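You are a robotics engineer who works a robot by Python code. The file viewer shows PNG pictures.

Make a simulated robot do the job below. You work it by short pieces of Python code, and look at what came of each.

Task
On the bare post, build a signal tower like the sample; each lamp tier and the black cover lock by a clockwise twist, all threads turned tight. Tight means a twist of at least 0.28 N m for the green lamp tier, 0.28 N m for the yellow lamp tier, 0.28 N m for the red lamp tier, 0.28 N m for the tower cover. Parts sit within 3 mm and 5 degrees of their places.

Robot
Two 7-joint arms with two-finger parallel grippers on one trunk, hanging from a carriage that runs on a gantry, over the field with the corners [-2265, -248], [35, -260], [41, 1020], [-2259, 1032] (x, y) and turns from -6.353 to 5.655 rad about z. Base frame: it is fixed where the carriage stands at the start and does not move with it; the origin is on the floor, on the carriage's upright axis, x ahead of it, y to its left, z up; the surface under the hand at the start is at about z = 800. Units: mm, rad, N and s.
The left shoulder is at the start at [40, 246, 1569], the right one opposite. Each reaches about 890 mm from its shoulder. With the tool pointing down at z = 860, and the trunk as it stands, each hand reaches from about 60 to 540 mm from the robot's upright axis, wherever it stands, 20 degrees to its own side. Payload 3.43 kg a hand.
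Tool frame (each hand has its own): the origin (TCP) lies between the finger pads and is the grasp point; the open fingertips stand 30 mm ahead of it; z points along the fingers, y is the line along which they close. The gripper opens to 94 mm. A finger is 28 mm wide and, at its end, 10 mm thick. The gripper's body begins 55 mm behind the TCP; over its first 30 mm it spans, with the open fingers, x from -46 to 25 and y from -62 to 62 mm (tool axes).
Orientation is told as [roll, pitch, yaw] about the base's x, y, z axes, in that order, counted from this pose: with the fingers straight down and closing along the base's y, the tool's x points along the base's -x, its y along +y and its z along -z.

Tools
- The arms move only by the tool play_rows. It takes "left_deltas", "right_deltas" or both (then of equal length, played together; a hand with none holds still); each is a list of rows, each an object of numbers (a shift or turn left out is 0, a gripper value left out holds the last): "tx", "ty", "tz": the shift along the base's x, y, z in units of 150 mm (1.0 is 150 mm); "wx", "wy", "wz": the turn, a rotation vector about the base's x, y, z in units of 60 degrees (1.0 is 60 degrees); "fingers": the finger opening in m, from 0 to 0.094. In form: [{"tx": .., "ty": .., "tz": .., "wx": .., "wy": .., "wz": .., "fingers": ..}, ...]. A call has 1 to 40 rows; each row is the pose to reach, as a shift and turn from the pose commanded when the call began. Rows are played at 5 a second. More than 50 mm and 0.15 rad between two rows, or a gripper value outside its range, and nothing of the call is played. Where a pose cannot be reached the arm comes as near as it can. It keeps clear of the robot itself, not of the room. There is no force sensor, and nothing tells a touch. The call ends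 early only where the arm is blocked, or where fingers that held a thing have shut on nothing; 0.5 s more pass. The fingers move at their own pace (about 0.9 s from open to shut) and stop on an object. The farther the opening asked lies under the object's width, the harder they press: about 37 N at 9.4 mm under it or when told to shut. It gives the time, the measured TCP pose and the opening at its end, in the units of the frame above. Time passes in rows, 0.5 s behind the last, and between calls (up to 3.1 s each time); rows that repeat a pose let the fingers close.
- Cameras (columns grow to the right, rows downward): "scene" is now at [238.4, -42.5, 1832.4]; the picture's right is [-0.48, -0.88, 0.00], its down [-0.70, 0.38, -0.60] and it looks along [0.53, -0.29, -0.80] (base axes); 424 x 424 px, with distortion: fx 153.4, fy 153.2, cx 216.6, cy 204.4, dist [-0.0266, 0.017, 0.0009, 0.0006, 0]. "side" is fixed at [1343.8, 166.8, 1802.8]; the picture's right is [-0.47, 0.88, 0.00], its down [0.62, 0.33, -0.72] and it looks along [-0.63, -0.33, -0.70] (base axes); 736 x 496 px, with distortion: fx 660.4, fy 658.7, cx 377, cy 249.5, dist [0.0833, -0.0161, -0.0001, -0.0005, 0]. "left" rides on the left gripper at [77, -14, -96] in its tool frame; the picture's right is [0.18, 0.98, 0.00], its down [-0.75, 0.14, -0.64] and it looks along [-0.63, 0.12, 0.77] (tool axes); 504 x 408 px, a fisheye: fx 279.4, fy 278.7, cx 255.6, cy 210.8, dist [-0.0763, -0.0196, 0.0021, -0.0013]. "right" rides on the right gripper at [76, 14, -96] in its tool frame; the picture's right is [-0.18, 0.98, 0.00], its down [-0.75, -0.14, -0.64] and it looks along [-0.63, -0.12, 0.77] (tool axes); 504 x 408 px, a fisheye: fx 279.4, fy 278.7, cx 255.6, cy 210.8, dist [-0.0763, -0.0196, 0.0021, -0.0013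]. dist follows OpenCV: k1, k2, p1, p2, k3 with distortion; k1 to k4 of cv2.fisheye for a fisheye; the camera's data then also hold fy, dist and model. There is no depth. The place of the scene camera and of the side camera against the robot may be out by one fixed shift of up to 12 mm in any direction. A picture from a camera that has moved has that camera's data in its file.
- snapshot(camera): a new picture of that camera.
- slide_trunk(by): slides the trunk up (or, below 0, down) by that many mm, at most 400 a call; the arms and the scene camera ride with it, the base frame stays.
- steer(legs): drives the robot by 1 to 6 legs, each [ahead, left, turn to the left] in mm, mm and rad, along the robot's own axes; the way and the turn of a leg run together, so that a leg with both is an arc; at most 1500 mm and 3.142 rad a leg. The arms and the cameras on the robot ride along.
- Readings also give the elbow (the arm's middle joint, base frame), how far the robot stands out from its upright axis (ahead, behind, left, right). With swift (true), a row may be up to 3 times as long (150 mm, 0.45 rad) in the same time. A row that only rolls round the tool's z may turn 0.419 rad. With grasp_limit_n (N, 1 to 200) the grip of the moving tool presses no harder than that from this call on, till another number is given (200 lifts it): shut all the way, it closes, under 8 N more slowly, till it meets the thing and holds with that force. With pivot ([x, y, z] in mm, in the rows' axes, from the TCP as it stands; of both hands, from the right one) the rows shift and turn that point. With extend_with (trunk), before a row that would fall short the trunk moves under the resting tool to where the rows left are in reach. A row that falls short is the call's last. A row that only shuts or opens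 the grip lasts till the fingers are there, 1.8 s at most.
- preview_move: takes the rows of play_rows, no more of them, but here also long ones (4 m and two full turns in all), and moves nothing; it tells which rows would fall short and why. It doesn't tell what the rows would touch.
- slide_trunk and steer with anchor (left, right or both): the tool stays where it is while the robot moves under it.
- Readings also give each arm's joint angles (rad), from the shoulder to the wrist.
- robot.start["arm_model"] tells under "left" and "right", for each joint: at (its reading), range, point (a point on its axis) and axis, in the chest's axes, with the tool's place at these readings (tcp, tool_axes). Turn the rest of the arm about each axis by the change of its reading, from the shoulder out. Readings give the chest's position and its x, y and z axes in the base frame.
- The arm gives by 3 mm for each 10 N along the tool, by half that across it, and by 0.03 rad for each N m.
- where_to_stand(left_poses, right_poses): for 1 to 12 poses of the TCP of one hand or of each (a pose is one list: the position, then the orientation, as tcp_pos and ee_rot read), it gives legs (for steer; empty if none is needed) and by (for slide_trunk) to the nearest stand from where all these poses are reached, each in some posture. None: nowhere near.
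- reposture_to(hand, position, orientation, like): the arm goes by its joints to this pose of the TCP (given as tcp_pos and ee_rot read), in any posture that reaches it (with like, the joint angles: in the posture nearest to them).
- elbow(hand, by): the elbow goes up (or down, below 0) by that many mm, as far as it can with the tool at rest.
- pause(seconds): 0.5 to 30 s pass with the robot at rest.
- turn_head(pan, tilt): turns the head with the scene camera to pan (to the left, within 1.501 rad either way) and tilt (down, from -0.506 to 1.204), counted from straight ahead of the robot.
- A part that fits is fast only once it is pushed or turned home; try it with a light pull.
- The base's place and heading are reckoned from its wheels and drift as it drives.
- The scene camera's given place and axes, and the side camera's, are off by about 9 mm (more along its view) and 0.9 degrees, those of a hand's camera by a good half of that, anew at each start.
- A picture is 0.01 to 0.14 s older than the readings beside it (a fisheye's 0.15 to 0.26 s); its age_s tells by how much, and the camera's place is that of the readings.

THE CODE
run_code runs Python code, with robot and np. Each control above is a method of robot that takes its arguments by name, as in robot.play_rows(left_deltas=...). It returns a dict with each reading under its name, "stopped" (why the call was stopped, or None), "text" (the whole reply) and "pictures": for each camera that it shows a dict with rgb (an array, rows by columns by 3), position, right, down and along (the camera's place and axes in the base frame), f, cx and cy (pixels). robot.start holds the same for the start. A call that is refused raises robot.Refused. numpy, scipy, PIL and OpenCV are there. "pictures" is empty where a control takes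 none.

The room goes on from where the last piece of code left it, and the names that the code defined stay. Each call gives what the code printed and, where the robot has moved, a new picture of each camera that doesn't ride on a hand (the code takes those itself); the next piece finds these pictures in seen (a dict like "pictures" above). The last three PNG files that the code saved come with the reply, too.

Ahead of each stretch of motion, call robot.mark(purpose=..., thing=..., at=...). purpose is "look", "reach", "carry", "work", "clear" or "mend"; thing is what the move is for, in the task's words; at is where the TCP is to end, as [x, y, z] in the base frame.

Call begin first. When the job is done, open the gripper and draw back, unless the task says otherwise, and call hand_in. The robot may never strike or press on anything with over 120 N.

Request:
begin()

```text
The code runs in /workdir/runs/start0.
time_s: 0.0
left_tcp_pos: [463.3, -17.1, 1156.8]
left_ee_rot: [-0.001, 0.001, 0.0]
left_opening: 93.9
left_joint angles: [0.321, -0.155, -0.592, 1.541, 0.171, -1.897, 0.445]
left_elbow: [167.3, 178.3, 1262.0]
right_tcp_pos: [410.2, -453.2, 1095.7]
right_ee_rot: [0.0, 0.0, 0.0]
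right_opening: 94.2
right_joint angles: [0.086, 0.052, 0.499, 1.698, 0.023, -1.798, -0.524]
right_elbow: [93.4, -278.9, 1234.2]
trunk travel left (down, up): [-722.0, 59.0]
robot x, y, heading: [1.4, -2.0, -0.001]
stands out: [514.0, 94.0, 312.0, 515.0]
chest position: [0.2, -0.8, 1568.5]
chest axes: [[1.0, 0.0, 0.0], [0.0, 1.0, 0.0], [0.0, 0.0, 1.0]]
head pan, tilt: [-0.497, 0.923]
at 0 s; pictures: scene, side
```

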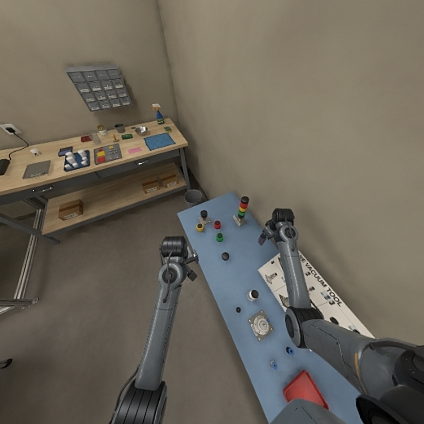

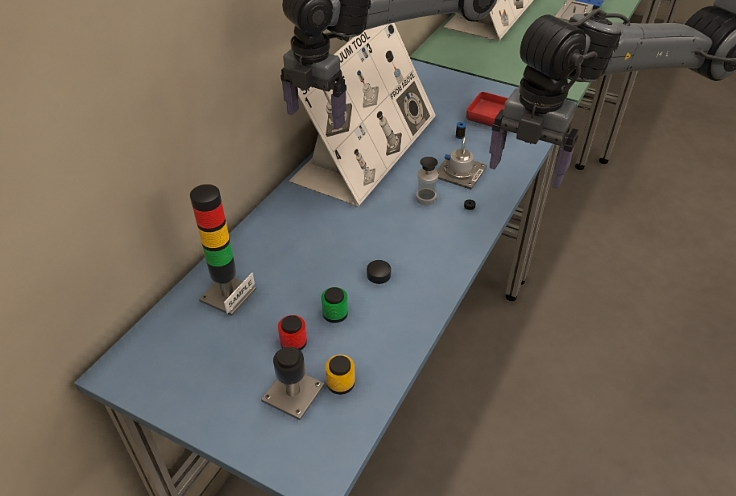

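```python
import cv2, json
from PIL import Image
print(robot.start.keys())
for k,v in robot.start.items():
    if k not in('pictures','text'): print(k,v)
P=robot.start['pictures']
for c in P:
    print(c,{k:v for k,v in P[c].items() if k!='rgb'})
def crop(p,x0,y0,x1,y1,s,name):
    im=Image.fromarray(np.asarray(p['rgb']).astype(np.uint8)).crop((x0,y0,x1,y1)).resize(((x1-x0)*s,(y1-y0)*s),Image.BICUBIC); im.save(name)
crop(P['side'],170,170,410,430,4,'a.png')
crop(P['scene'],170,170,290,290,8,'b.png')
```

```text
dict_keys(['stopped', 'text', 'time_s', 'left_tcp_pos', 'left_ee_rot', 'left_opening', 'left_joint angles', 'left_elbow', 'right_tcp_pos', 'right_ee_rot', 'right_opening', 'right_joint angles', 'right_elbow', 'trunk travel left (down, up)', 'robot x, y, heading', 'stands out', 'chest position', 'chest axes', 'head pan, tilt', 'pictures', 'arm_model'])
stopped None
time_s 0.0
left_tcp_pos [463.3, -17.1, 1156.8]
left_ee_rot [-0.001, 0.001, 0.0]
left_opening 93.9
left_joint angles [0.321, -0.155, -0.592, 1.541, 0.171, -1.897, 0.445]
left_elbow [167.3, 178.3, 1262.0]
right_tcp_pos [410.2, -453.2, 1095.7]
right_ee_rot [0.0, 0.0, 0.0]
right_opening 94.2
right_joint angles [0.086, 0.052, 0.499, 1.698, 0.023, -1.798, -0.524]
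right_elbow [93.4, -278.9, 1234.2]
trunk travel left (down, up) [-722.0, 59.0]
robot x, y, heading [1.4, -2.0, -0.001]
stands out [514.0, 94.0, 312.0, 515.0]
chest position [0.2, -0.8, 1568.5]
chest axes [[1.0, 0.0, 0.0], [0.0, 1.0, 0.0], [0.0, 0.0, 1.0]]
head pan, tilt [-0.497, 0.923]
arm_model {'left': {'at': [0.32149, -0.15516, -0.59219, 1.54147, 0.17104, -1.89752, 0.44558], 'range': [[-1.15192, 2.96706], [-0.40143, 2.56563], [-2.56563, 2.56563], [0.03491, 2.51327], [-1.46608, 1.46608], [-2.00713, 2.00713], [-3.00197, 3.00197]], 'point': [[40.0, 173.2, 0.0], [40.0, 246.2, 0.0], [71.7, 230.5, -95.3], [169.5, 176.6, -306.8], [396.2, 14.9, -246.9], [463.0, -17.0, -221.8], [463.0, -17.0, -276.8]], 'axis': [[0.0, -1.0, 0.0], [0.9488, 0.0, 0.3159], [-0.3121, 0.1546, 0.9374], [-0.5701, -0.8197, -0.0547], [-0.2898, 0.1384, 0.947], [-0.4309, -0.9024, 0.0], [-0.0001, 0.0001, 1.0]], 'slides': [False, False, False, False, False, False, False], 'tcp': [463.0, -17.0, -411.8], 'tool_axes': [[-1.0, -0.0001, -0.0001], [-0.0001, 1.0, -0.0001], [0.0001, -0.0001, -1.0]]}, 'right': {'at': [0.08552, 0.05271, 0.49916, 1.69751, 0.02304, -1.79786, -0.52412], 'range': [[-1.15192, 2.96706], [-0.40143, 2.56563], [-2.56563, 2.56563], [0.03491, 2.51327], [-1.46608, 1.46608], [-2.00713, 2.00713], [-3.00197, 3.00197]], 'point': [[40.0, -173.2, 0.0], [40.0, -246.2, 0.0], [48.7, -251.5, -101.1], [96.2, -279.0, -333.9], [344.2, -414.9, -300.7], [410.1, -453.0, -283.1], [410.1, -453.0, -338.1]], 'axis': [[0.0, -1.0, 0.0], [-0.9963, 0.0, -0.0854], [0.0853, -0.0527, -0.995], [-0.481, -0.8767, 0.0052], [0.1949, -0.1127, -0.9743], [-0.5005, -0.8657, 0.0], [0.0, 0.0, -1.0]], 'slides': [False, False, False, False, False, False, False], 'tcp': [410.1, -453.0, -473.1], 'tool_axes': [[-1.0, 0.0001, 0.0], [0.0001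, 1.0, 0.0], [0.0, 0.0, -1.0]]}}
scene {'position': array([ 238.4,  -42.5, 1832.4]), 'right': array([-0.4767, -0.8791,  0.    ]), 'down': array([-0.7012,  0.3802, -0.6031]), 'along': array([ 0.5302, -0.2875, -0.7976]), 'f': 153.4, 'cx': 216.6, 'cy': 204.4, 'fy': 153.2, 'dist': array([-0.0266,  0.017 ,  0.0009,  0.0006,  0.    ]), 'model': 'radial', 'age_s': 0.039}
right {'position': array([ 332.7, -439.9, 1192.8]), 'right': array([0.1848, 0.9828, 0.0012]), 'down': array([ 0.753 , -0.1423,  0.6425]), 'along': array([ 0.6315, -0.1179, -0.7663]), 'f': 279.4, 'cx': 255.6, 'cy': 210.8, 'fy': 278.7, 'dist': array([-0.0763, -0.0196,  0.0021, -0.0013]), 'model': 'fisheye', 'age_s': 0.225}
left {'position': array([ 387.8,  -32.1, 1254.6]), 'right': array([-1.832e-01,  9.831e-01, -6.000e-04]), 'down': array([0.7541, 0.1409, 0.6415]), 'along': array([ 0.6307,  0.1171, -0.7671]), 'f': 279.4, 'cx': 255.6, 'cy': 210.8, 'fy': 278.7, 'dist': array([-0.0763, -0.0196,  0.0021, -0.0013]), 'model': 'fisheye', 'age_s': 0.178}
side {'position': array([1343.8,  166.8, 1802.8]), 'right': array([-0.4661,  0.8847,  0.    ]), 'down': array([ 0.617 ,  0.325 , -0.7168]), 'along': array([-0.6341, -0.3341, -0.6973]), 'f': 660.4, 'cx': 377.0, 'cy': 249.5, 'fy': 658.7, 'dist': array([ 0.0833, -0.0161, -0.0001, -0.0005,  0.    ]), 'model': 'radial', 'age_s': 0.04}
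at 0 s; pictures: a.png, b.png
```

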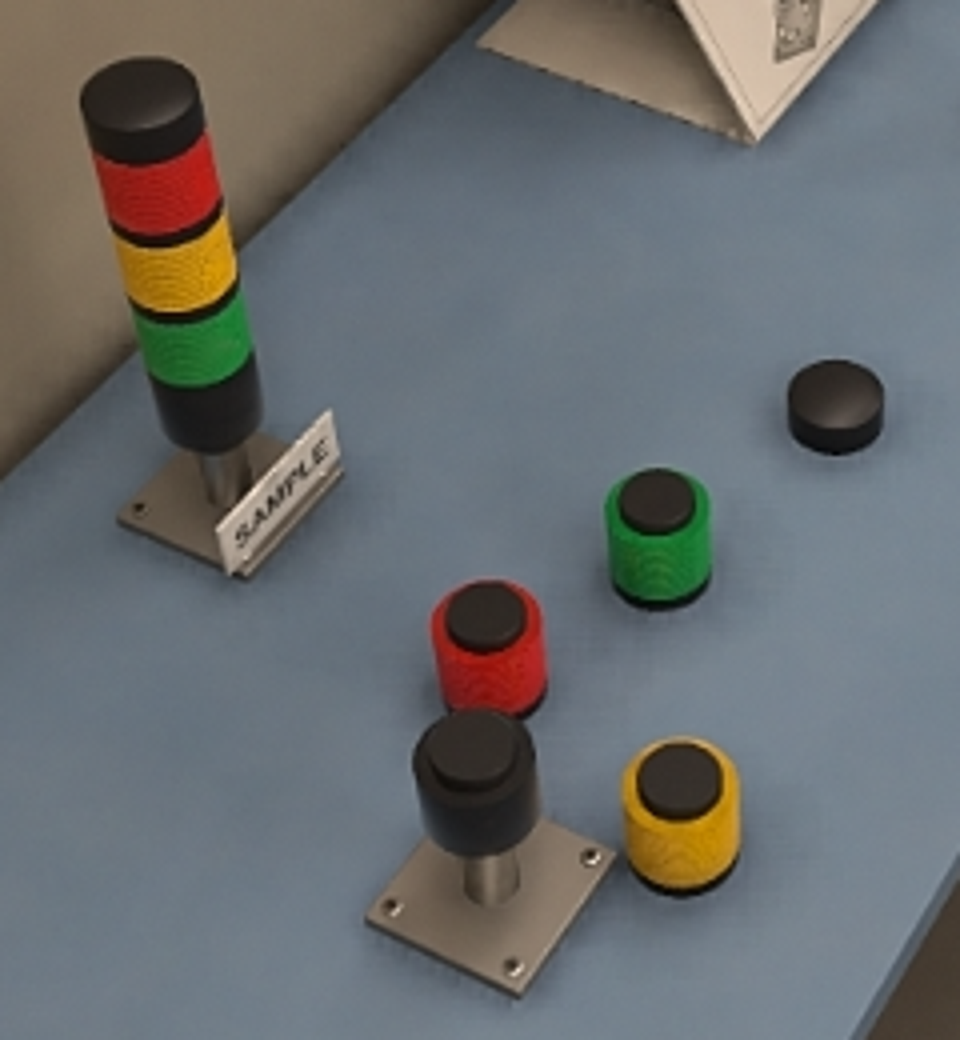

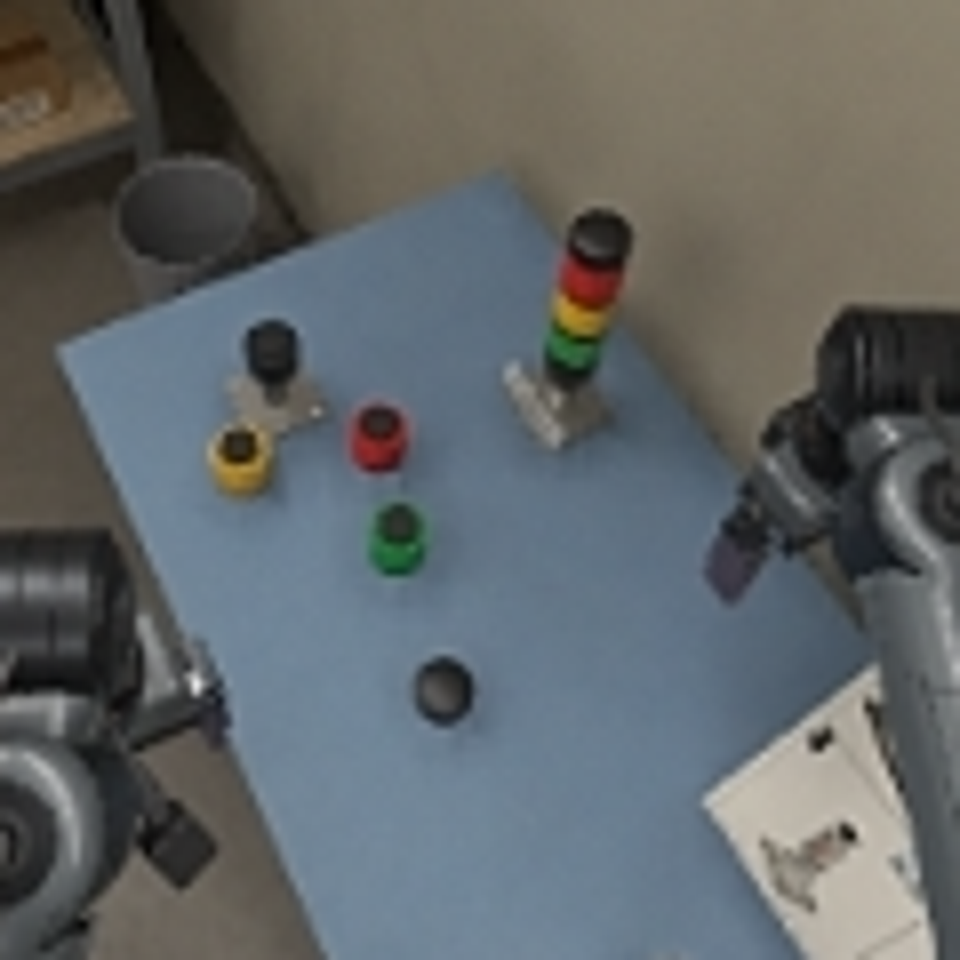

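```python
def ray(p,u,v):
    K=np.array([[p['f'],0,p['cx']],[0,p.get('fy',p['f']),p['cy']],[0,0,1.]])
    pt=np.array([[[u,v]]],float)
    if p.get('model')=='fisheye': n=cv2.fisheye.undistortPoints(pt,K,np.array(p['dist'],float))[0,0]
    else: n=cv2.undistortPoints(pt,K,np.array(p['dist'],float))[0,0]
    d=n[0]*np.array(p['right'])+n[1]*np.array(p['down'])+np.array(p['along'])
    return np.array(p['position'],float),d/np.linalg.norm(d)
def proj(p,X):
    X=np.atleast_2d(np.array(X,float))-p['position']
    R=np.array([p['right'],p['down'],p['along']]); C=X@R.T
    K=np.array([[p['f'],0,p['cx']],[0,p.get('fy',p['f']),p['cy']],[0,0,1.]])
    if p.get('model')=='fisheye': r=cv2.fisheye.projectPoints(C.reshape(-1,1,3),np.zeros(3),np.zeros(3),K,np.array(p['dist'],float))[0]
    else: r=cv2.projectPoints(C,np.zeros(3),np.zeros(3),K,np.array(p['dist'],float))[0]
    return r.reshape(-1,2)
def onz(p,u,v,z):
    o,d=ray(p,u,v); return o+d*(z-o[2])/d[2]
def tri(rs):
    A=np.zeros((3,3));b=np.zeros(3)
    for o,d in rs:
        M=np.eye(3)-np.outer(d,d);A+=M;b+=M@o
    X=np.linalg.solve(A,b)
    return X,[round(float(np.linalg.norm(np.cross(X-o,d))),1) for o,d in rs]
np.set_printoptions(precision=2,suppress=True)
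A=lambda x,y:(170+x/4-.5,170+y/4-.5)
B=lambda x,y:(170+x/8-.5,170+y/8-.5)
pts={'post':((473,746),(272,345)),'yellow':((680,777),(239,441)),'red':((486,615),(379,421)),'green':((657,499),(399,520)),'cover':((836,393),(444,686)),'sample':((141,92),(601,235))}
for k,(a,b) in pts.items():
    print(k,tri([ray(P['side'],*A(*a)),ray(P['scene'],*B(*b))]))
print('corner',tri([ray(P['side'],76,384),ray(P['scene'],*B(502,171))]))
for c in('left','right'):
    Image.fromarray(P[c]['rgb']).resize((1008,816),Image.BICUBIC).save(c+'.png')
```

```text
post (array([ 829.55, -261.74,  917.22]), [7.6, 7.6])
yellow (array([ 776.87, -198.87,  873.73]), [5.1, 5.1])
red (array([ 738.35, -321.22,  869.79]), [6.6, 6.6])
green (array([ 642.84, -288.41,  871.59]), [6.1, 6.1])
cover (array([ 511.01, -259.71,  836.32]), [8.4, 8.4])
sample (array([ 698.53, -500.39, 1076.05]), [6.6, 6.6])
corner (array([ 987.32, -611.63,  810.43]), [4.5, 4.5])
at 0 s; pictures: left.png, right.png
```

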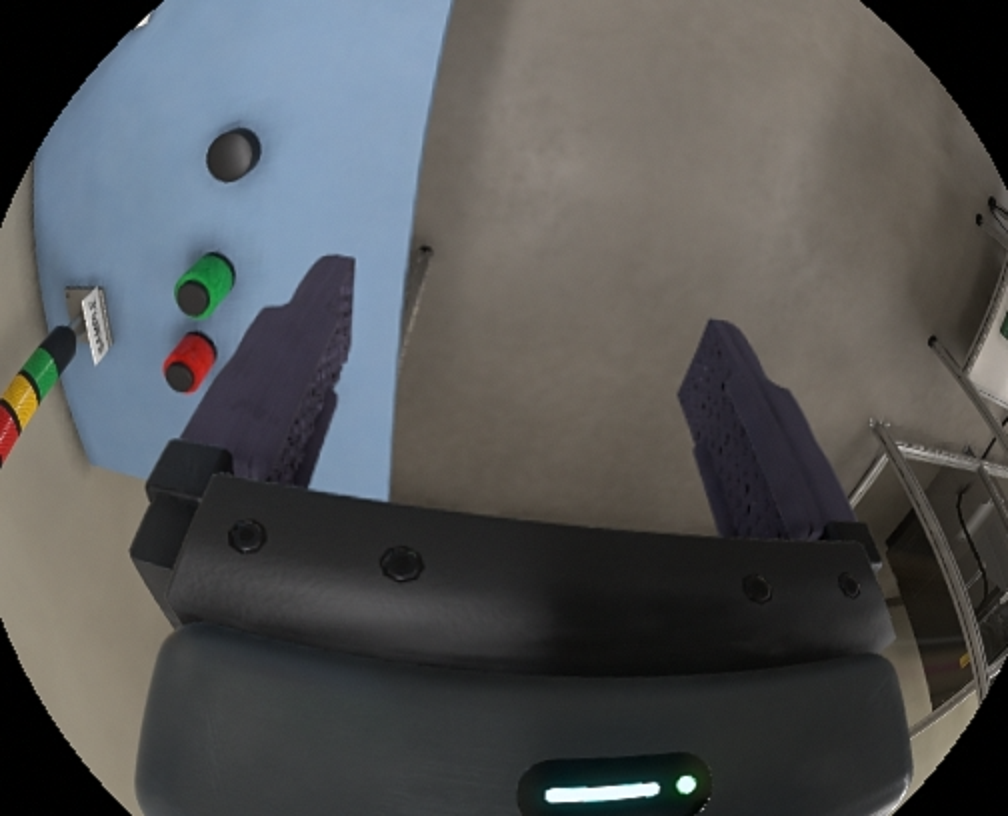

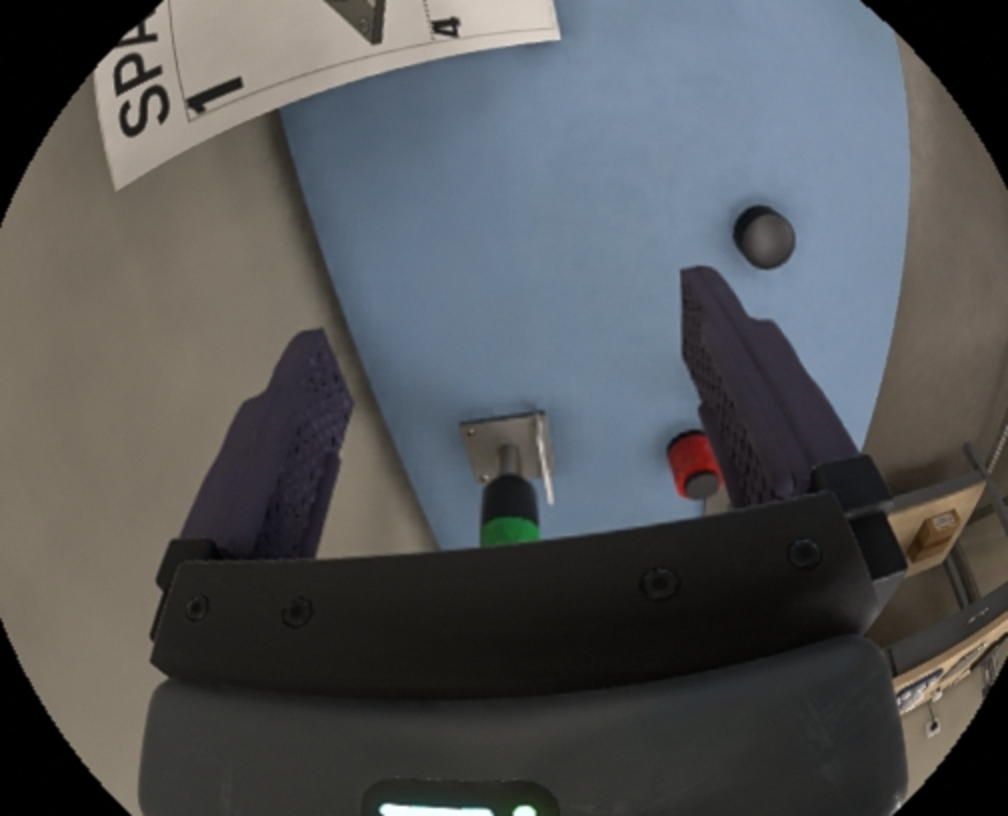

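```python
from scipy.spatial.transform import Rotation as Rot
from scipy.optimize import least_squares
H=lambda x,y:(x/2-.5,y/2-.5)
print('red',tri([ray(P['left'],*H(180,377)),ray(P['right'],*H(703,486)),ray(P['side'],*A(486,615))]))
print('green',tri([ray(P['left'],*H(193,300)),ray(P['side'],*A(657,499))]))
print('cover',tri([ray(P['left'],*H(229,157)),ray(P['right'],*H(769,242)),ray(P['side'],*A(836,393))]))
print('board corner',tri([ray(P['right'],*H(561,41)),ray(P['side'],*A(755,143)),ray(P['scene'],*B(703,802))]))
print('board top',tri([ray(P['right'],*H(116,191)),ray(P['scene'],299,251)]))
poses=[[643,-288,850,0,0,0],[777,-199,850,0,0,0],[738,-321,850,0,0,0],[511,-260,835,0,0,0],[830,-262,950,0,0,0],[830,-262,1110,0,0,0]]
print(robot.where_to_stand(right_poses=poses)['text'])
print(robot.where_to_stand(left_poses=poses)['text'])
s=robot.snapshot(camera='side')
crop(s['pictures']['side'],250,335,370,425,8,'a.png')
crop(s['pictures']['side'],175,175,275,325,7,'b.png')
```

```text
red (array([ 727.07, -330.88,  848.54]), [7.2, 0.9, 7.9])
green (array([ 630.01, -297.31,  850.35]), [7.4, 7.4])
cover (array([ 497.91, -269.21,  818.18]), [7.0, 0.9, 6.9])
board corner (array([ 335.09, -403.51,  811.24]), [5.2, 10.2, 13.2])
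board top (array([ 307.82, -591.26, 1014.46]), [22.5, 22.5])
legs: [[35.9, 1.7, 0.0], [0.0, 0.0, 1.047]]
by: -400.0
legs: [[35.9, 1.7, 0.0], [0.0, 0.0, -1.571]]
by: -400.0
at 0 s; pictures: scene, side, a.png, b.png
```

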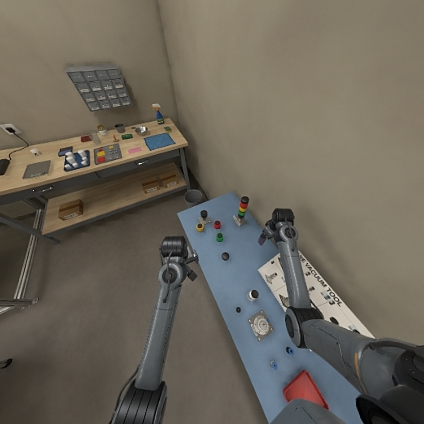

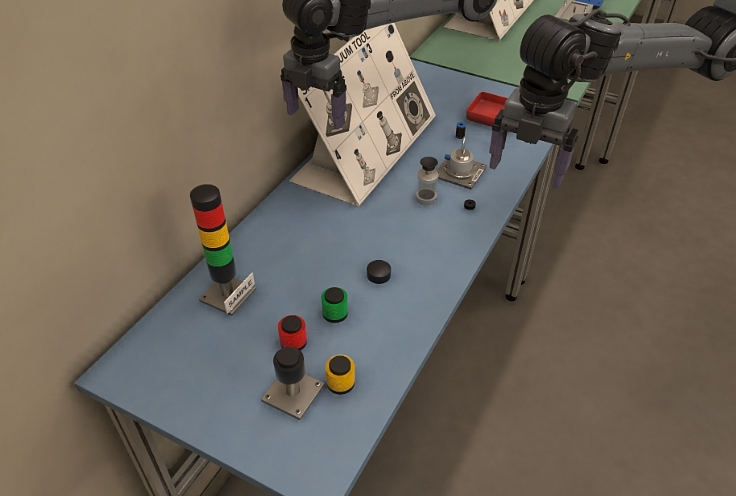

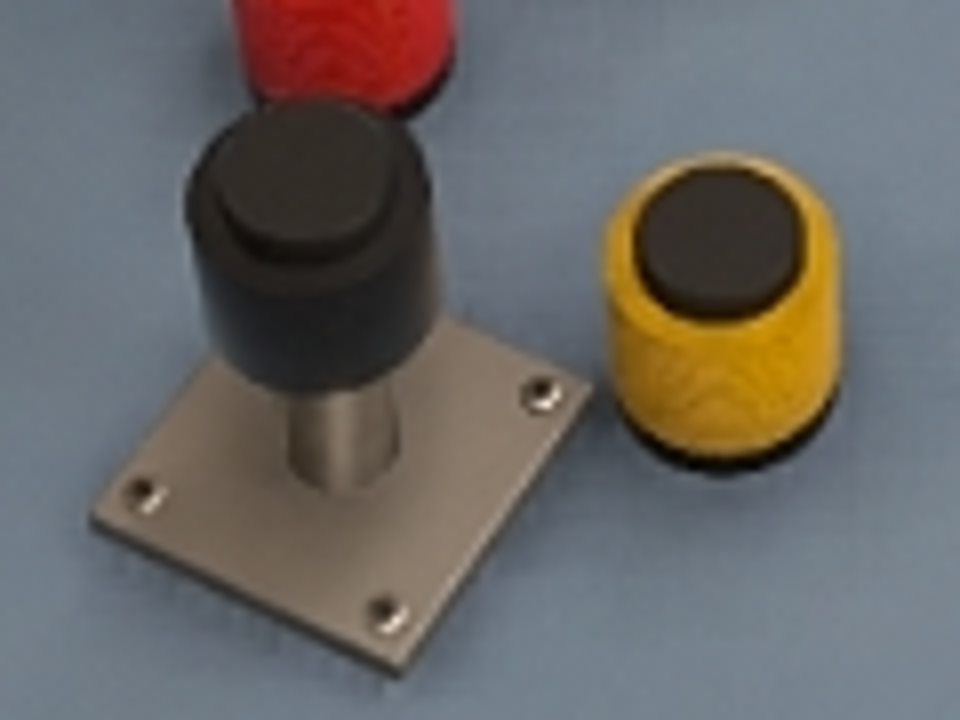

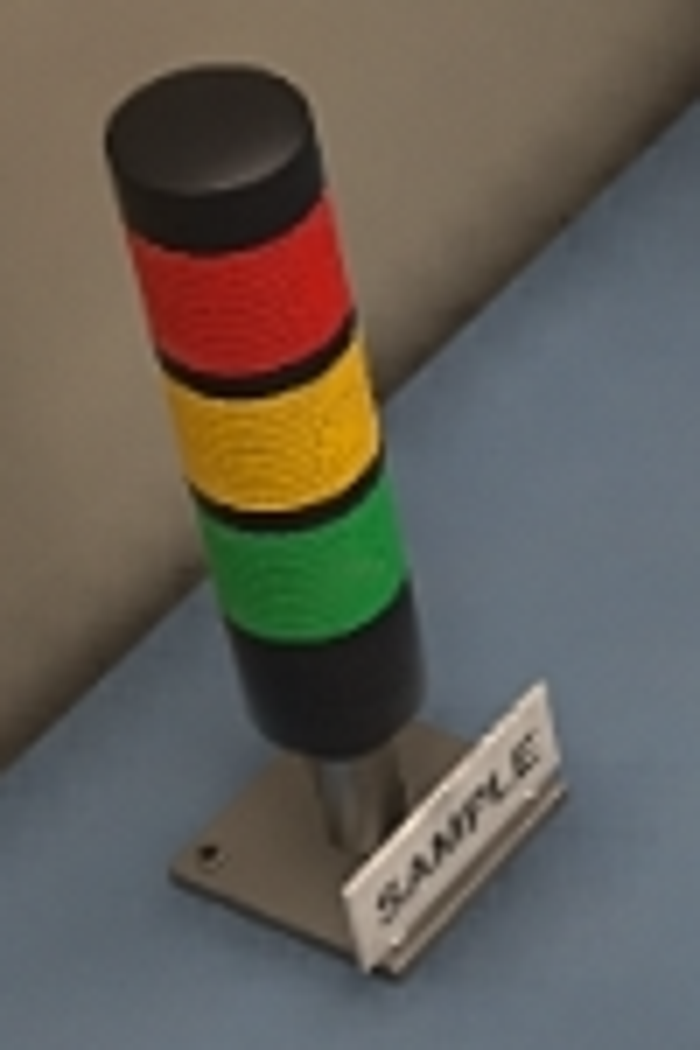

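```python
AM=robot.start['arm_model']['right']
def fk(q,full=False):
    R=np.eye(3);t=np.zeros(3);pp=[]
    for i in range(7):
        a=np.array(AM['axis'][i]);a/=np.linalg.norm(a);p=np.array(AM['point'][i])
        pp.append(R@p+t)
        Ri=Rot.from_rotvec(a*(q[i]-AM['at'][i])).as_matrix()
        t=R@(p-Ri@p)+t;R=R@Ri
    T=R@np.array(AM['tcp'])+t;RT=R@np.array(AM['tool_axes']).T
    return (T,RT,pp) if full else (T,RT)
R0=np.diag([-1.,1,-1])
Rz=lambda a:Rot.from_rotvec([0,0,a]).as_matrix()
def Rtool(e): return Rot.from_euler('xyz',e).as_matrix()@R0
lo,hi=np.array(AM['range']).T
def ik(pos,yaw,ch,hd,q0):
    p=Rz(-hd)@(np.array(pos)-ch);R=Rz(yaw-hd)@R0
    def f(q):
        T,RT=fk(q); return np.r_[T-p,300*Rot.from_matrix(RT@R.T).as_rotvec(),1.0*(q-q0)[:6]]
    r=least_squares(f,np.clip(q0,lo+.06,hi-.06),bounds=(lo+.05,hi-.05))
    return r.x,np.linalg.norm(r.fun[:6])
q0=np.array(AM['at'])
for ch,hd in [([33,-60,1370],0.75),([33,-100,1370],0.75),([33,-120,1400],0.7),([33,-160,1370],0.7),([33,0,1370],0.7)]:
    print(ch,hd,'hand rides to',np.array(ch)+Rz(hd)@np.array(AM['tcp']))
    for p in [[635,-295,850],[770,-205,850],[730,-328,850],[500,-268,830],[823,-268,950],[823,-268,1110]]:
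        q,e=ik(p,0,np.array(ch),hd,q0);print('  ',p,q,round(e,1), np.array(ch)+Rz(hd)@fk(q,1)[2][3])
```

```text
[33, -60, 1370] 0.75 hand rides to [ 641.85 -111.92  896.9 ]
   [635, -295, 850] [ 0.03  0.05  0.91  1.62  0.13 -1.68 -0.3 ] 0.0 [ 279.77 -225.78 1033.72]
   [770, -205, 850] [ 0.36  0.3   0.68  1.08  0.03 -1.54 -0.01] 0.0 [ 409.91 -209.21 1081.26]
   [730, -328, 850] [ 0.22  0.3   0.93  1.22  0.08 -1.59 -0.29] 0.0 [ 378.17 -245.35 1065.47]
   [500, -268, 830] [-0.22 -0.27  0.87  1.95  0.15 -1.6  -0.3 ] 0.0 [ 145.03 -201.26 1040.83]
   [823, -268, 950] [ 0.48  0.48  0.71  1.04  0.05 -1.71 -0.13] 0.0 [ 462.6  -233.99 1122.58]
   [823, -268, 1110] [ 0.61  0.57  0.66  1.2   0.   -1.96 -0.09] 30.9 [ 495.58 -237.54 1158.75]
[33, -100, 1370] 0.75 hand rides to [ 641.85 -151.92  896.9 ]
   [635, -295, 850] [ 0.02  0.04  0.82  1.64  0.11 -1.68 -0.18] 0.0 [ 274.63 -260.09 1032.83]
   [770, -205, 850] [ 0.38  0.28  0.6   1.07  0.03 -1.54  0.07] 0.0 [ 411.37 -235.96 1082.64]
   [730, -328, 850] [ 0.22  0.27  0.86  1.25  0.07 -1.6  -0.21] 0.0 [ 372.52 -273.04 1061.73]
   [500, -268, 830] [-0.27 -0.25  0.74  1.96  0.11 -1.6  -0.13] 0.0 [ 138.91 -251.78 1042.27]
   [823, -268, 950] [ 0.5   0.44  0.65  1.06  0.04 -1.71 -0.06] 0.0 [ 461.21 -258.42 1120.45]
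   [823, -268, 1110] [ 0.63  0.53  0.6   1.21 -0.   -1.96 -0.03] 32.5 [ 494.89 -259.61 1156.56]
[33, -120, 1400] 0.7 hand rides to [ 638.49 -202.28  926.9 ]
   [635, -295, 850] [ 0.04  0.04  0.72  1.53  0.07 -1.59 -0.08] 0.0 [ 273.59 -283.84 1063.73]
   [770, -205, 850] [ 0.47  0.27  0.49  0.88  0.01 -1.42  0.13] 0.0 [ 421.12 -253.65 1125.55]
   [730, -328, 850] [ 0.27  0.26  0.75  1.13  0.04 -1.5  -0.12] 0.0 [ 373.37 -294.71 1095.5 ]
   [500, -268, 830] [-0.27 -0.2   0.61  1.85  0.05 -1.52  0.01] 0.0 [ 141.49 -286.78 1069.56]
   [823, -268, 950] [ 0.57  0.41  0.55  0.92  0.02 -1.61  0.01] 0.0 [ 461.04 -276.21 1157.85]
   [823, -268, 1110] [ 0.66  0.46  0.52  1.19 -0.   -1.96  0.02] 10.5 [ 482.5  -276.22 1181.08]
[33, -160, 1370] 0.7 hand rides to [ 638.49 -242.28  896.9 ]
   [635, -295, 850] [ 0.05  0.04  0.62  1.62  0.05 -1.67  0.03] 0.0 [ 273.53 -320.24 1033.72]
   [770, -205, 850] [ 0.49  0.24  0.43  0.96  0.01 -1.5   0.2 ] 0.0 [ 419.78 -279.64 1096.42]
   [730, -328, 850] [ 0.27  0.23  0.67  1.24  0.04 -1.59 -0.05] 0.0 [ 368.31 -323.32 1062.8 ]
   [500, -268, 830] [-0.29 -0.15  0.48  1.93  0.02 -1.6   0.18] 0.0 [ 144.94 -338.44 1039.09]
   [823, -268, 950] [ 0.6   0.37  0.49  0.99  0.01 -1.69  0.08] 0.0 [ 462.11 -300.54 1129.83]
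   [823, -268, 1110] [ 0.74  0.44  0.44  1.16 -0.   -1.96  0.09] 25.4 [ 493.19 -297.92 1165.84]
[33, 0, 1370] 0.7 hand rides to [638.49 -82.28 896.9 ]
   [635, -295, 850] [ 0.06  0.11  0.97  1.54  0.14 -1.66 -0.41] 0.0 [ 289.84 -186.13 1037.45]
   [770, -205, 850] [ 0.37  0.34  0.71  1.02  0.03 -1.52 -0.11] 0.0 [ 411.88 -176.1  1087.93]
   [730, -328, 850] [ 0.25  0.37  0.96  1.11  0.07 -1.55 -0.37] 0.0 [ 387.93 -214.48 1077.5 ]
   [500, -268, 830] [-0.16 -0.23  0.99  1.89  0.18 -1.61 -0.49] 0.0 [ 160.21 -145.77 1035.94]
   [823, -268, 950] [ 0.52  0.53  0.72  0.94  0.04 -1.67 -0.21] 0.0 [ 466.18 -204.51 1136.68]
   [823, -268, 1110] [ 0.64  0.62  0.66  1.13  0.   -1.96 -0.17] 20.6 [ 494.48 -210.32 1171.75]
at 0 s; pictures: none, as the robot has not moved
```

```python
V=[]
def st(r):
    print('t',r['time_s'],'stop',r['stopped'],'pos',r['right_tcp_pos'],'rot',r['right_ee_rot'],'open',r['right_opening'],'q',r['right_joint angles'],'chest',r['chest position'])
def snap(name=None,tag=''):
    s=robot.snapshot(camera='right');p=dict(s['pictures']['right'])
    p['tcp']=np.array(s.get('right_tcp_pos',last['right_tcp_pos']));p['rot']=np.array(s.get('right_ee_rot',last['right_ee_rot']));p['tag']=tag
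    V.append(p)
    if name: Image.fromarray(p['rgb']).resize((1008,816),Image.BICUBIC).save(name)
    return p
robot.mark(purpose='reach',thing='green lamp tier',at=[638,-192,1096])
last=robot.steer(legs=[[-9,-114,0.7]]);print(last['text'])
p=snap('a.png','stand')
```

```text
time_s: 4.5
left_tcp_pos: [460.0, 34.6, 1156.3]
left_ee_rot: [0.0, 0.0, 0.172]
left_opening: 93.9
left_joint angles: [0.356, -0.124, -0.675, 1.527, 0.396, -1.908, 0.298]
left_elbow: [147.6, 183.3, 1265.6]
right_tcp_pos: [481.7, -405.6, 1094.5]
right_ee_rot: [0.001, 0.001, 0.171]
right_opening: 94.2
right_joint angles: [0.086, 0.052, 0.499, 1.698, 0.023, -1.798, -0.524]
right_elbow: [140.5, -290.0, 1232.0]
trunk travel left (down, up): [-722.0, 59.0]
robot x, y, heading: [1.3, -31.1, 0.167]
stands out: [511.0, 94.0, 310.0, 515.0]
chest position: [-0.1, -28.5, 1569.0]
chest axes: [[0.9855, 0.1696, 0.0], [-0.1696, 0.9855, 0.0], [0.0, 0.0, 1.0]]
head pan, tilt: [-0.497, 0.923]
stopped in leg 1: the robot was blocked (the scanner: something stands in the base's way); the commanded pose is now the measured one
at 5 s; pictures: scene, side, a.png
```

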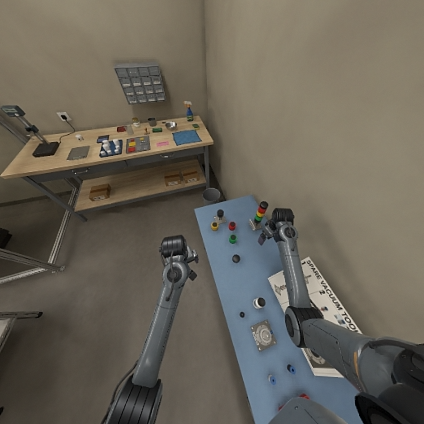

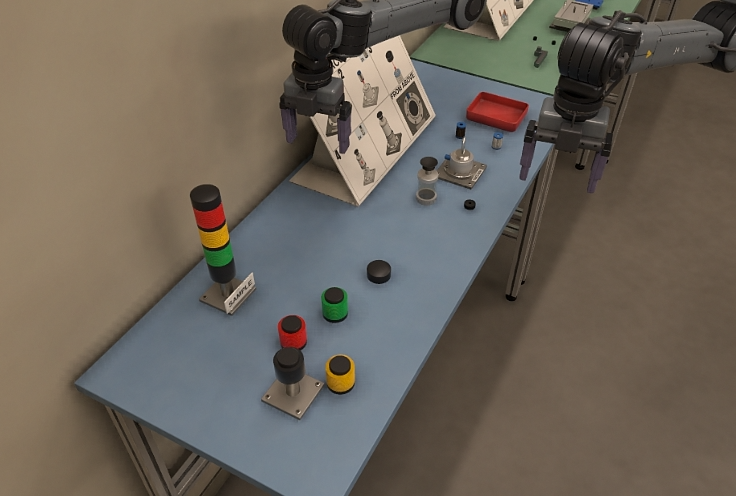

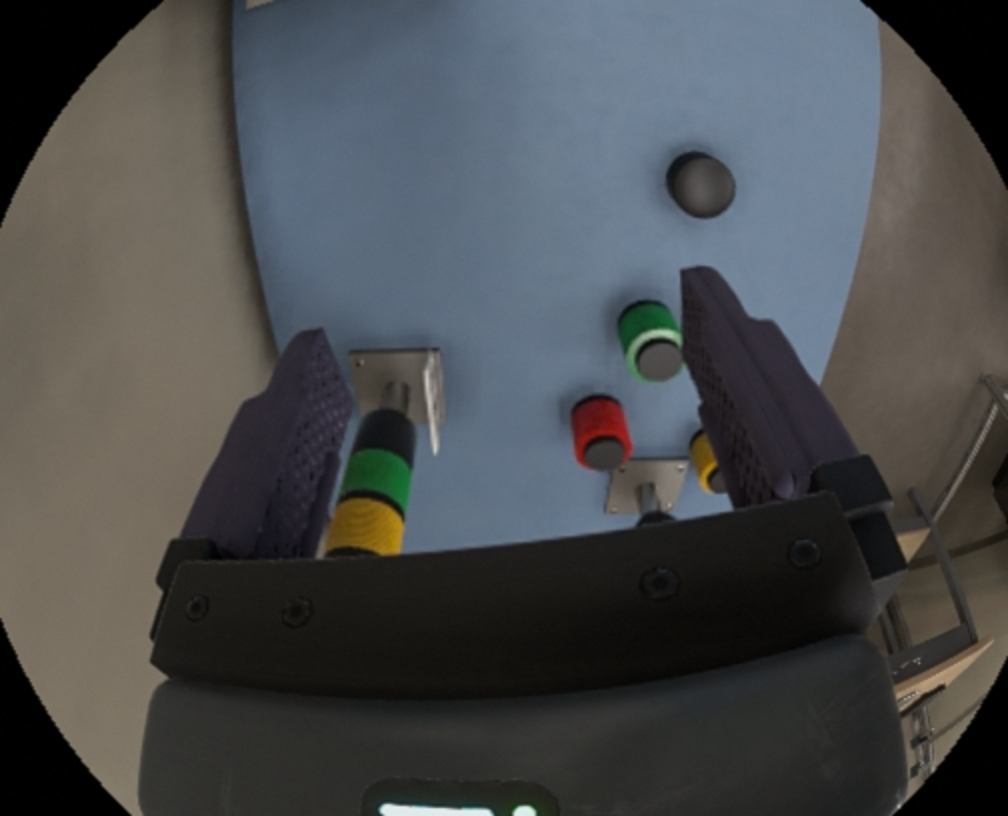

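```python
print(robot.where_to_stand(right_poses=poses)['text'])
for ch,hd in [([34,-5,1400],0.8),([34,-5,1400],0.95),([34,-5,1400],1.05),([34,-5,1430],0.95)]:
    print(ch,hd,'hand rides to',np.array(ch)+Rz(hd)@np.array(AM['tcp']))
    for p_ in [[635,-295,840],[770,-205,840],[730,-328,840],[500,-268,830],[823,-268,940],[823,-268,1100]]:
        q,e=ik(p_,0,np.array(ch),hd,q0);print('  ',p_,q,round(e,1), np.array(ch)+Rz(hd)@fk(q,1)[2][3])
```

```text
legs: [[40.4, 24.3, 0.0], [0.0, 0.0, 1.047]]
by: -400.0
[34, -5, 1400] 0.8 hand rides to [644.68 -26.42 926.9 ]
   [635, -295, 840] [ 0.04  0.08  1.13  1.47  0.13 -1.56 -0.46] 0.0 [ 297.92 -167.89 1065.66]
   [770, -205, 840] [ 0.31  0.36  0.85  0.96  0.02 -1.43 -0.13] 0.0 [ 419.13 -166.14 1112.33]
   [730, -328, 840] [ 0.19  0.39  1.11  1.02  0.05 -1.45 -0.39] 0.0 [ 397.73 -203.97 1104.69]
   [500, -268, 830] [-0.11 -0.28  1.18  1.83  0.18 -1.53 -0.57] 0.0 [ 174.34 -118.41 1067.22]
   [823, -268, 940] [ 0.41  0.55  0.88  0.92  0.05 -1.59 -0.25] 0.0 [ 469.11 -193.69 1154.17]
   [823, -268, 1100] [ 0.47  0.61  0.85  1.22  0.   -1.96 -0.2 ] 7.6 [ 487.63 -199.06 1174.11]
[34, -5, 1400] 0.95 hand rides to [641.03  65.08 926.9 ]
   [635, -295, 840] [ 0.02  0.08  1.36  1.48  0.17 -1.56 -0.58] 0.0 [ 310.83 -138.51 1064.8 ]
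   [770, -205, 840] [ 0.19  0.37  1.08  1.04  0.05 -1.46 -0.22] 0.0 [ 420.55 -141.96 1102.58]
   [730, -328, 840] [ 0.09  0.4   1.35  1.05  0.07 -1.46 -0.48] 0.0 [ 407.19 -179.62 1101.28]
   [500, -268, 830] [-0.02 -0.3   1.45  1.83  0.25 -1.53 -0.76] 0.0 [ 197.25  -77.84 1067.35]
   [823, -268, 940] [ 0.25  0.58  1.12  0.99  0.1  -1.62 -0.35] 0.0 [ 474.09 -171.73 1143.71]
   [823, -268, 1100] [ 0.3   0.66  1.11  1.27  0.   -1.96 -0.26] 14.7 [ 495.35 -179.74 1165.35]
[34, -5, 1400] 1.05 hand rides to [631.   125.33 926.9 ]
   [635, -295, 840] [ 0.01  0.08  1.52  1.48  0.19 -1.56 -0.66] 0.0 [ 321.13 -119.31 1065.13]
   [770, -205, 840] [ 0.13  0.37  1.24  1.07  0.06 -1.46 -0.28] 0.0 [ 423.48 -124.82 1099.41]
   [730, -328, 840] [ 0.03  0.41  1.51  1.05  0.08 -1.46 -0.54] 0.0 [ 415.02 -163.98 1101.87]
   [500, -268, 830] [ 0.03 -0.29  1.64  1.82  0.29 -1.53 -0.87] 0.0 [ 214.88  -53.15 1066.26]
   [823, -268, 940] [ 0.16  0.6   1.28  1.01  0.13 -1.63 -0.41] 0.0 [ 478.69 -156.69 1141.11]
   [823, -268, 1100] [ 0.18  0.69  1.29  1.28  0.   -1.96 -0.31] 16.6 [ 500.07 -166.17 1162.87]
[34, -5, 1430] 0.95 hand rides to [641.03  65.08 956.9 ]
   [635, -295, 840] [ 0.03  0.09  1.38  1.39  0.1  -1.48 -0.53] 0.0 [ 314.89 -138.74 1095.49]
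   [770, -205, 840] [ 0.21  0.4   1.08  0.91  0.01 -1.36 -0.18] 0.0 [ 429.09 -145.15 1137.73]
   [730, -328, 840] [ 0.09  0.43  1.35  0.92  0.01 -1.36 -0.44] 0.0 [ 414.19 -185.16 1136.15]
   [500, -268, 830] [-0.01 -0.29  1.5   1.74  0.13 -1.44 -0.68] 0.0 [ 202.87  -75.95 1096.6 ]
   [823, -268, 940] [ 0.26  0.59  1.13  0.89  0.07 -1.53 -0.32] 0.0 [ 476.55 -172.2  1175.92]
   [823, -268, 1100] [ 0.25  0.64  1.07  1.26  0.15 -1.95 -0.37] 0.0 [ 486.54 -183.03 1187.64]
at 5 s; pictures: scene, side
```

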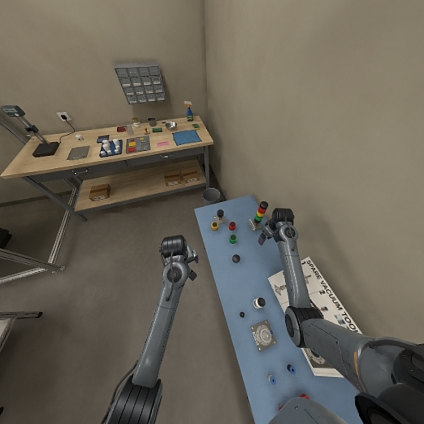

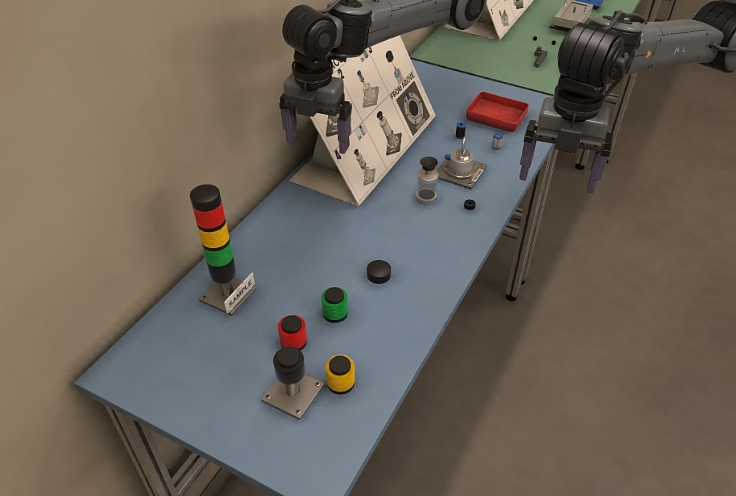

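```python
robot.mark(purpose='reach',thing='green lamp tier',at=[637,-99,1096])
last=robot.steer(legs=[[40,11,0.513]]);print(last['text'])
p=snap('a.png','stand2')
```

```text
time_s: 6.7
left_tcp_pos: [400.9, 278.1, 1156.7]
left_ee_rot: [0.001, 0.0, 0.687]
left_opening: 93.9
left_joint angles: [0.356, -0.124, -0.675, 1.527, 0.396, -1.908, 0.298]
left_elbow: [52.5, 252.8, 1265.0]
right_tcp_pos: [636.8, -92.2, 1094.9]
right_ee_rot: [0.0, 0.002, 0.687]
right_opening: 94.2
right_joint angles: [0.086, 0.052, 0.499, 1.698, 0.023, -1.798, -0.524]
right_elbow: [281.3, -157.5, 1235.5]
trunk travel left (down, up): [-722.0, 59.0]
robot x, y, heading: [31.5, 1.2, 0.689]
stands out: [511.0, 94.0, 310.0, 515.0]
chest position: [31.7, -2.1, 1569.5]
chest axes: [[0.7735, 0.6338, 0.0001], [-0.6338, 0.7735, 0.0], [0.0, -0.0001, 1.0]]
head pan, tilt: [-0.497, 0.923]
at 7 s; pictures: scene, side, a.png
```

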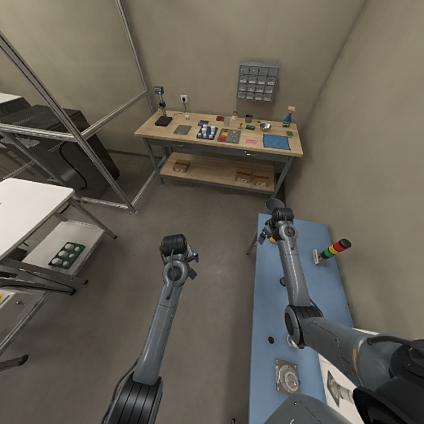

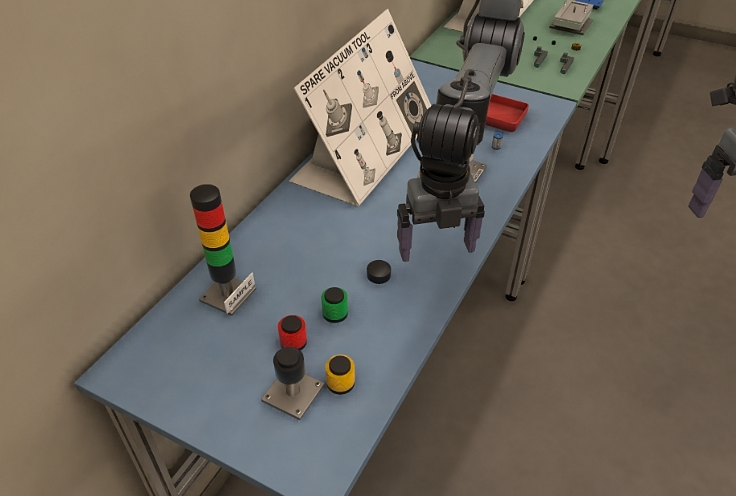

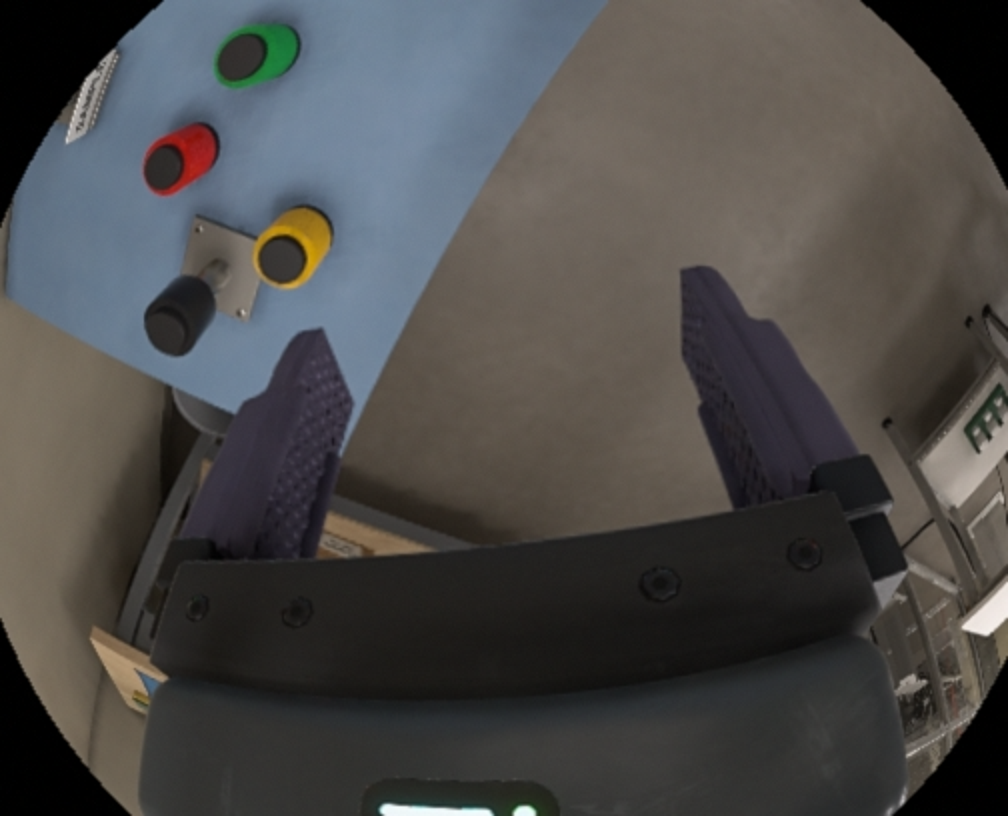

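```python
robot.mark(purpose='reach',thing='green lamp tier',at=[637,-92,950])
last=robot.slide_trunk(by=-145);st(last)
p=snap('a.png','low')
print({k:v for k,v in p.items() if k!='rgb'})
print('green',tri([ray(V[0],*H(660,361)),ray(V[1],*H(240,59))]))
print('red',tri([ray(V[0],*H(604,456)),ray(V[1],*H(162,170))]))
print('screw',tri([ray(V[0],*H(623,468)),ray(V[1],*H(200,229))]))
```

```text
t 9.0 stop None pos [636.9, -92.0, 951.3] rot [0.0, 0.002, 0.687] open 94.2 q [0.087, 0.052, 0.501, 1.696, 0.019, -1.799, -0.522] chest [31.3, -1.8, 1424.7]
{'position': array([ 567. , -130.3, 1048.9]), 'right': array([-0.48,  0.88, -0.  ]), 'down': array([0.67, 0.37, 0.64]), 'along': array([ 0.56,  0.31, -0.77]), 'f': 279.4, 'cx': 255.6, 'cy': 210.8, 'fy': 278.7, 'dist': array([-0.08, -0.02,  0.  , -0.  ]), 'model': 'fisheye', 'age_s': 0.24, 'tcp': array([636.9, -92. , 951.3]), 'rot': array([0.  , 0.  , 0.69]), 'tag': 'low'}
green (array([ 630.39, -295.77,  849.77]), [1.5, 1.5])
red (array([ 728.25, -330.66,  849.69]), [1.8, 1.8])
screw (array([ 790.69, -299.83,  802.86]), [2.6, 2.6])
at 9 s; pictures: scene, side, a.png
```

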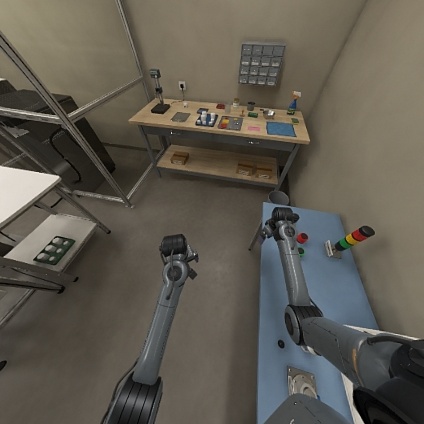

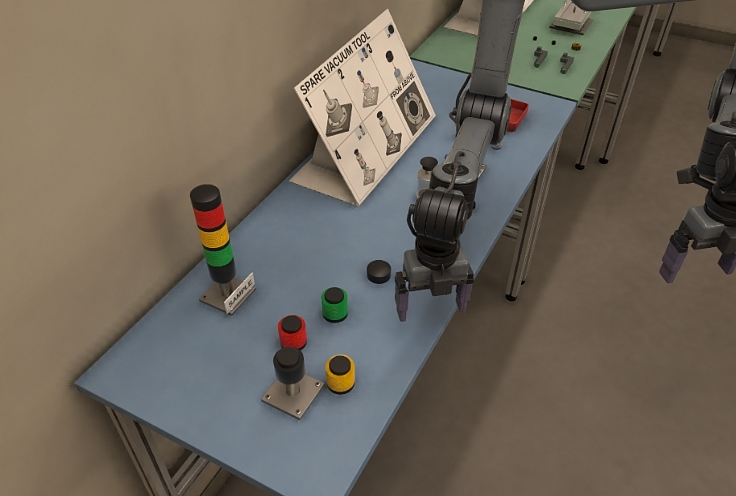

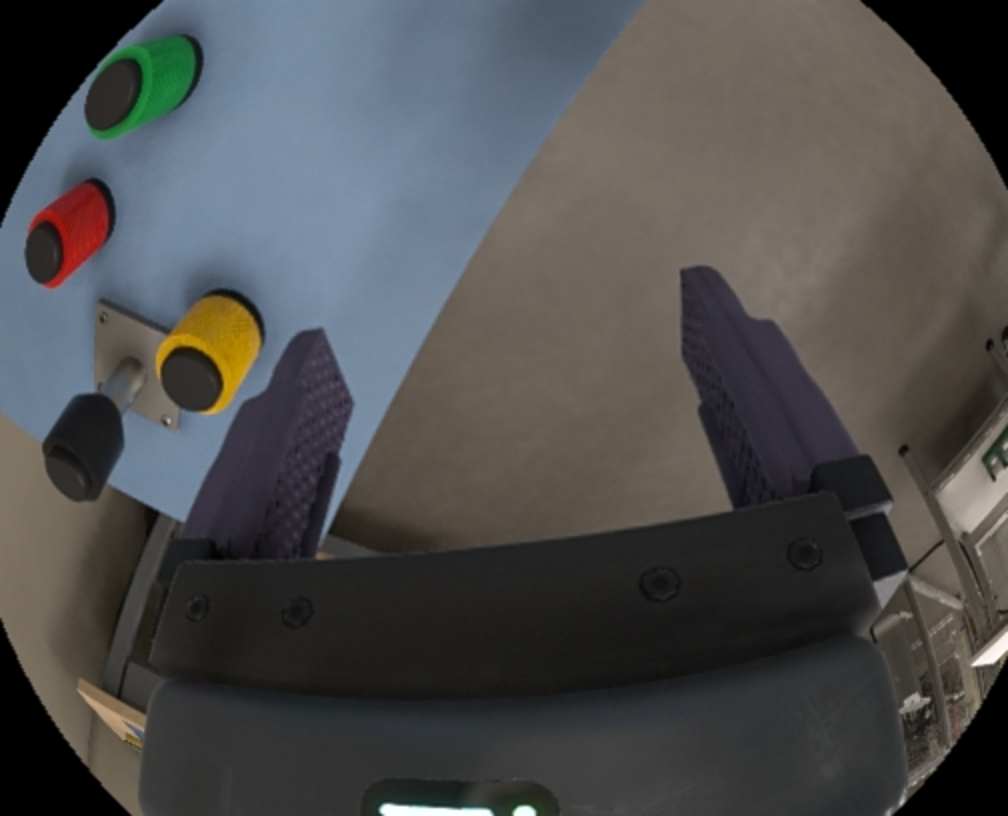

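```python
np.set_printoptions(precision=3,suppress=True,linewidth=160)
cmd=np.array([636.9,-92.1,950.6,0.687])
def rows_to(wps,speed=38,wspeed=0.14,fingers=None,smooth=True):
    # wps: list of [x,y,z,yaw]; eased, corners rounded
    W=np.array([cmd]+[np.array(w,float) for w in wps])
    seg=[max(np.linalg.norm(b[:3]-a[:3])/speed,abs(b[3]-a[3])/wspeed,1e-3) for a,b in zip(W[:-1],W[1:])]
    S=np.r_[0,np.cumsum(seg)];n=max(1,int(np.ceil(S[-1])))
    s=np.linspace(0,S[-1],n+1)
    Q=np.array([np.interp(s,S,W[:,i]) for i in range(4)]).T
    if smooth:
        Q=np.vstack([Q[:1],Q,Q[-1:],Q[-1:]]);Q=.25*Q[:-2]+.5*Q[1:-1]+.25*Q[2:]
    else: Q=Q[1:]
    return Q
def mk(Q,fingers=None):
    out=[]
    for q in Q:
        d=q-cmd;r=dict(tx=d[0]/150,ty=d[1]/150,tz=d[2]/150,wz=d[3]/(np.pi/3))
        if fingers is not None:r['fingers']=fingers
        out.append({k:float(v) for k,v in r.items()})
    return out
LOG=[]
def play(Q,fingers=None,**kw):
    global cmd,last
    last=robot.play_rows(right_deltas=mk(Q,fingers),**kw)
    cmd=np.array(Q[-1],float)
    if last['stopped']: print(last['text'])
    LOG.append((cmd.copy(),{k:v for k,v in last.items() if k!='pictures'}))
    print('cmd',cmd);st(last);return last
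Q=rows_to([[632,-260,935,2.0],[631,-295,905,2.3]])
print(len(Q),robot.preview_move(right_deltas=mk(Q))['text'])
robot.mark(purpose='reach',thing='green lamp tier',at=[631,-295,905])
r=play(Q);print(r['text'],r['pictures'].keys())
p=snap('a.png','overgreen');p['cmd']=cmd.copy()
for v in V:
    R=Rtool(v['rot']);print(R.T@(v['position']-v['tcp']),R.T@v['right'],R.T@v['along'])
```

```text
14 every row is in reach
cmd [ 631.  -295.   905.     2.3]
t 12.2 stop None pos [631.8, -293.6, 904.4] rot [0.004, -0.002, 2.3] open 94.2 q [0.129, 0.113, 1.162, 1.497, -0.74, -1.682, -2.04] chest [31.3, -1.8, 1424.7]
time_s: 12.2
left_tcp_pos: [400.9, 278.1, 1013.2]
left_ee_rot: [0.0, 0.001, 0.688]
left_opening: 93.9
left_joint angles: [0.356, -0.124, -0.677, 1.529, 0.4, -1.908, 0.297]
left_elbow: [54.2, 252.7, 1120.2]
right_tcp_pos: [631.8, -293.6, 904.4]
right_ee_rot: [0.004, -0.002, 2.3]
right_opening: 94.2
right_joint angles: [0.129, 0.113, 1.162, 1.497, -0.74, -1.682, -2.04]
right_elbow: [303.7, -184.2, 1095.7]
right joints allow a turn about the tool's z of: [6.283, -1.571]
trunk travel left (down, up): [-577.0, 204.0]
robot x, y, heading: [31.6, 1.3, 0.691]
stands out: [511.0, 94.0, 310.0, 711.0]
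chest position: [31.3, -1.8, 1424.7]
chest axes: [[0.7732, 0.6342, 0.0], [-0.6342, 0.7732, -0.0001], [0.0, 0.0001, 1.0]]
head pan, tilt: [-0.497, 0.923] dict_keys([])
[ 78.012  16.089 -96.906] [-0.187  0.982 -0.   ] [-0.631 -0.12   0.767]
[ 78.269  15.67  -98.144] [-0.186  0.983 -0.   ] [-0.633 -0.119  0.765]
[ 78.529  14.72  -97.443] [-0.185  0.983 -0.   ] [-0.633 -0.119  0.765]
[ 76.643  15.401 -97.093] [-0.184  0.983  0.002] [-0.63  -0.12   0.767]
at 12 s; pictures: scene, side, a.png
```

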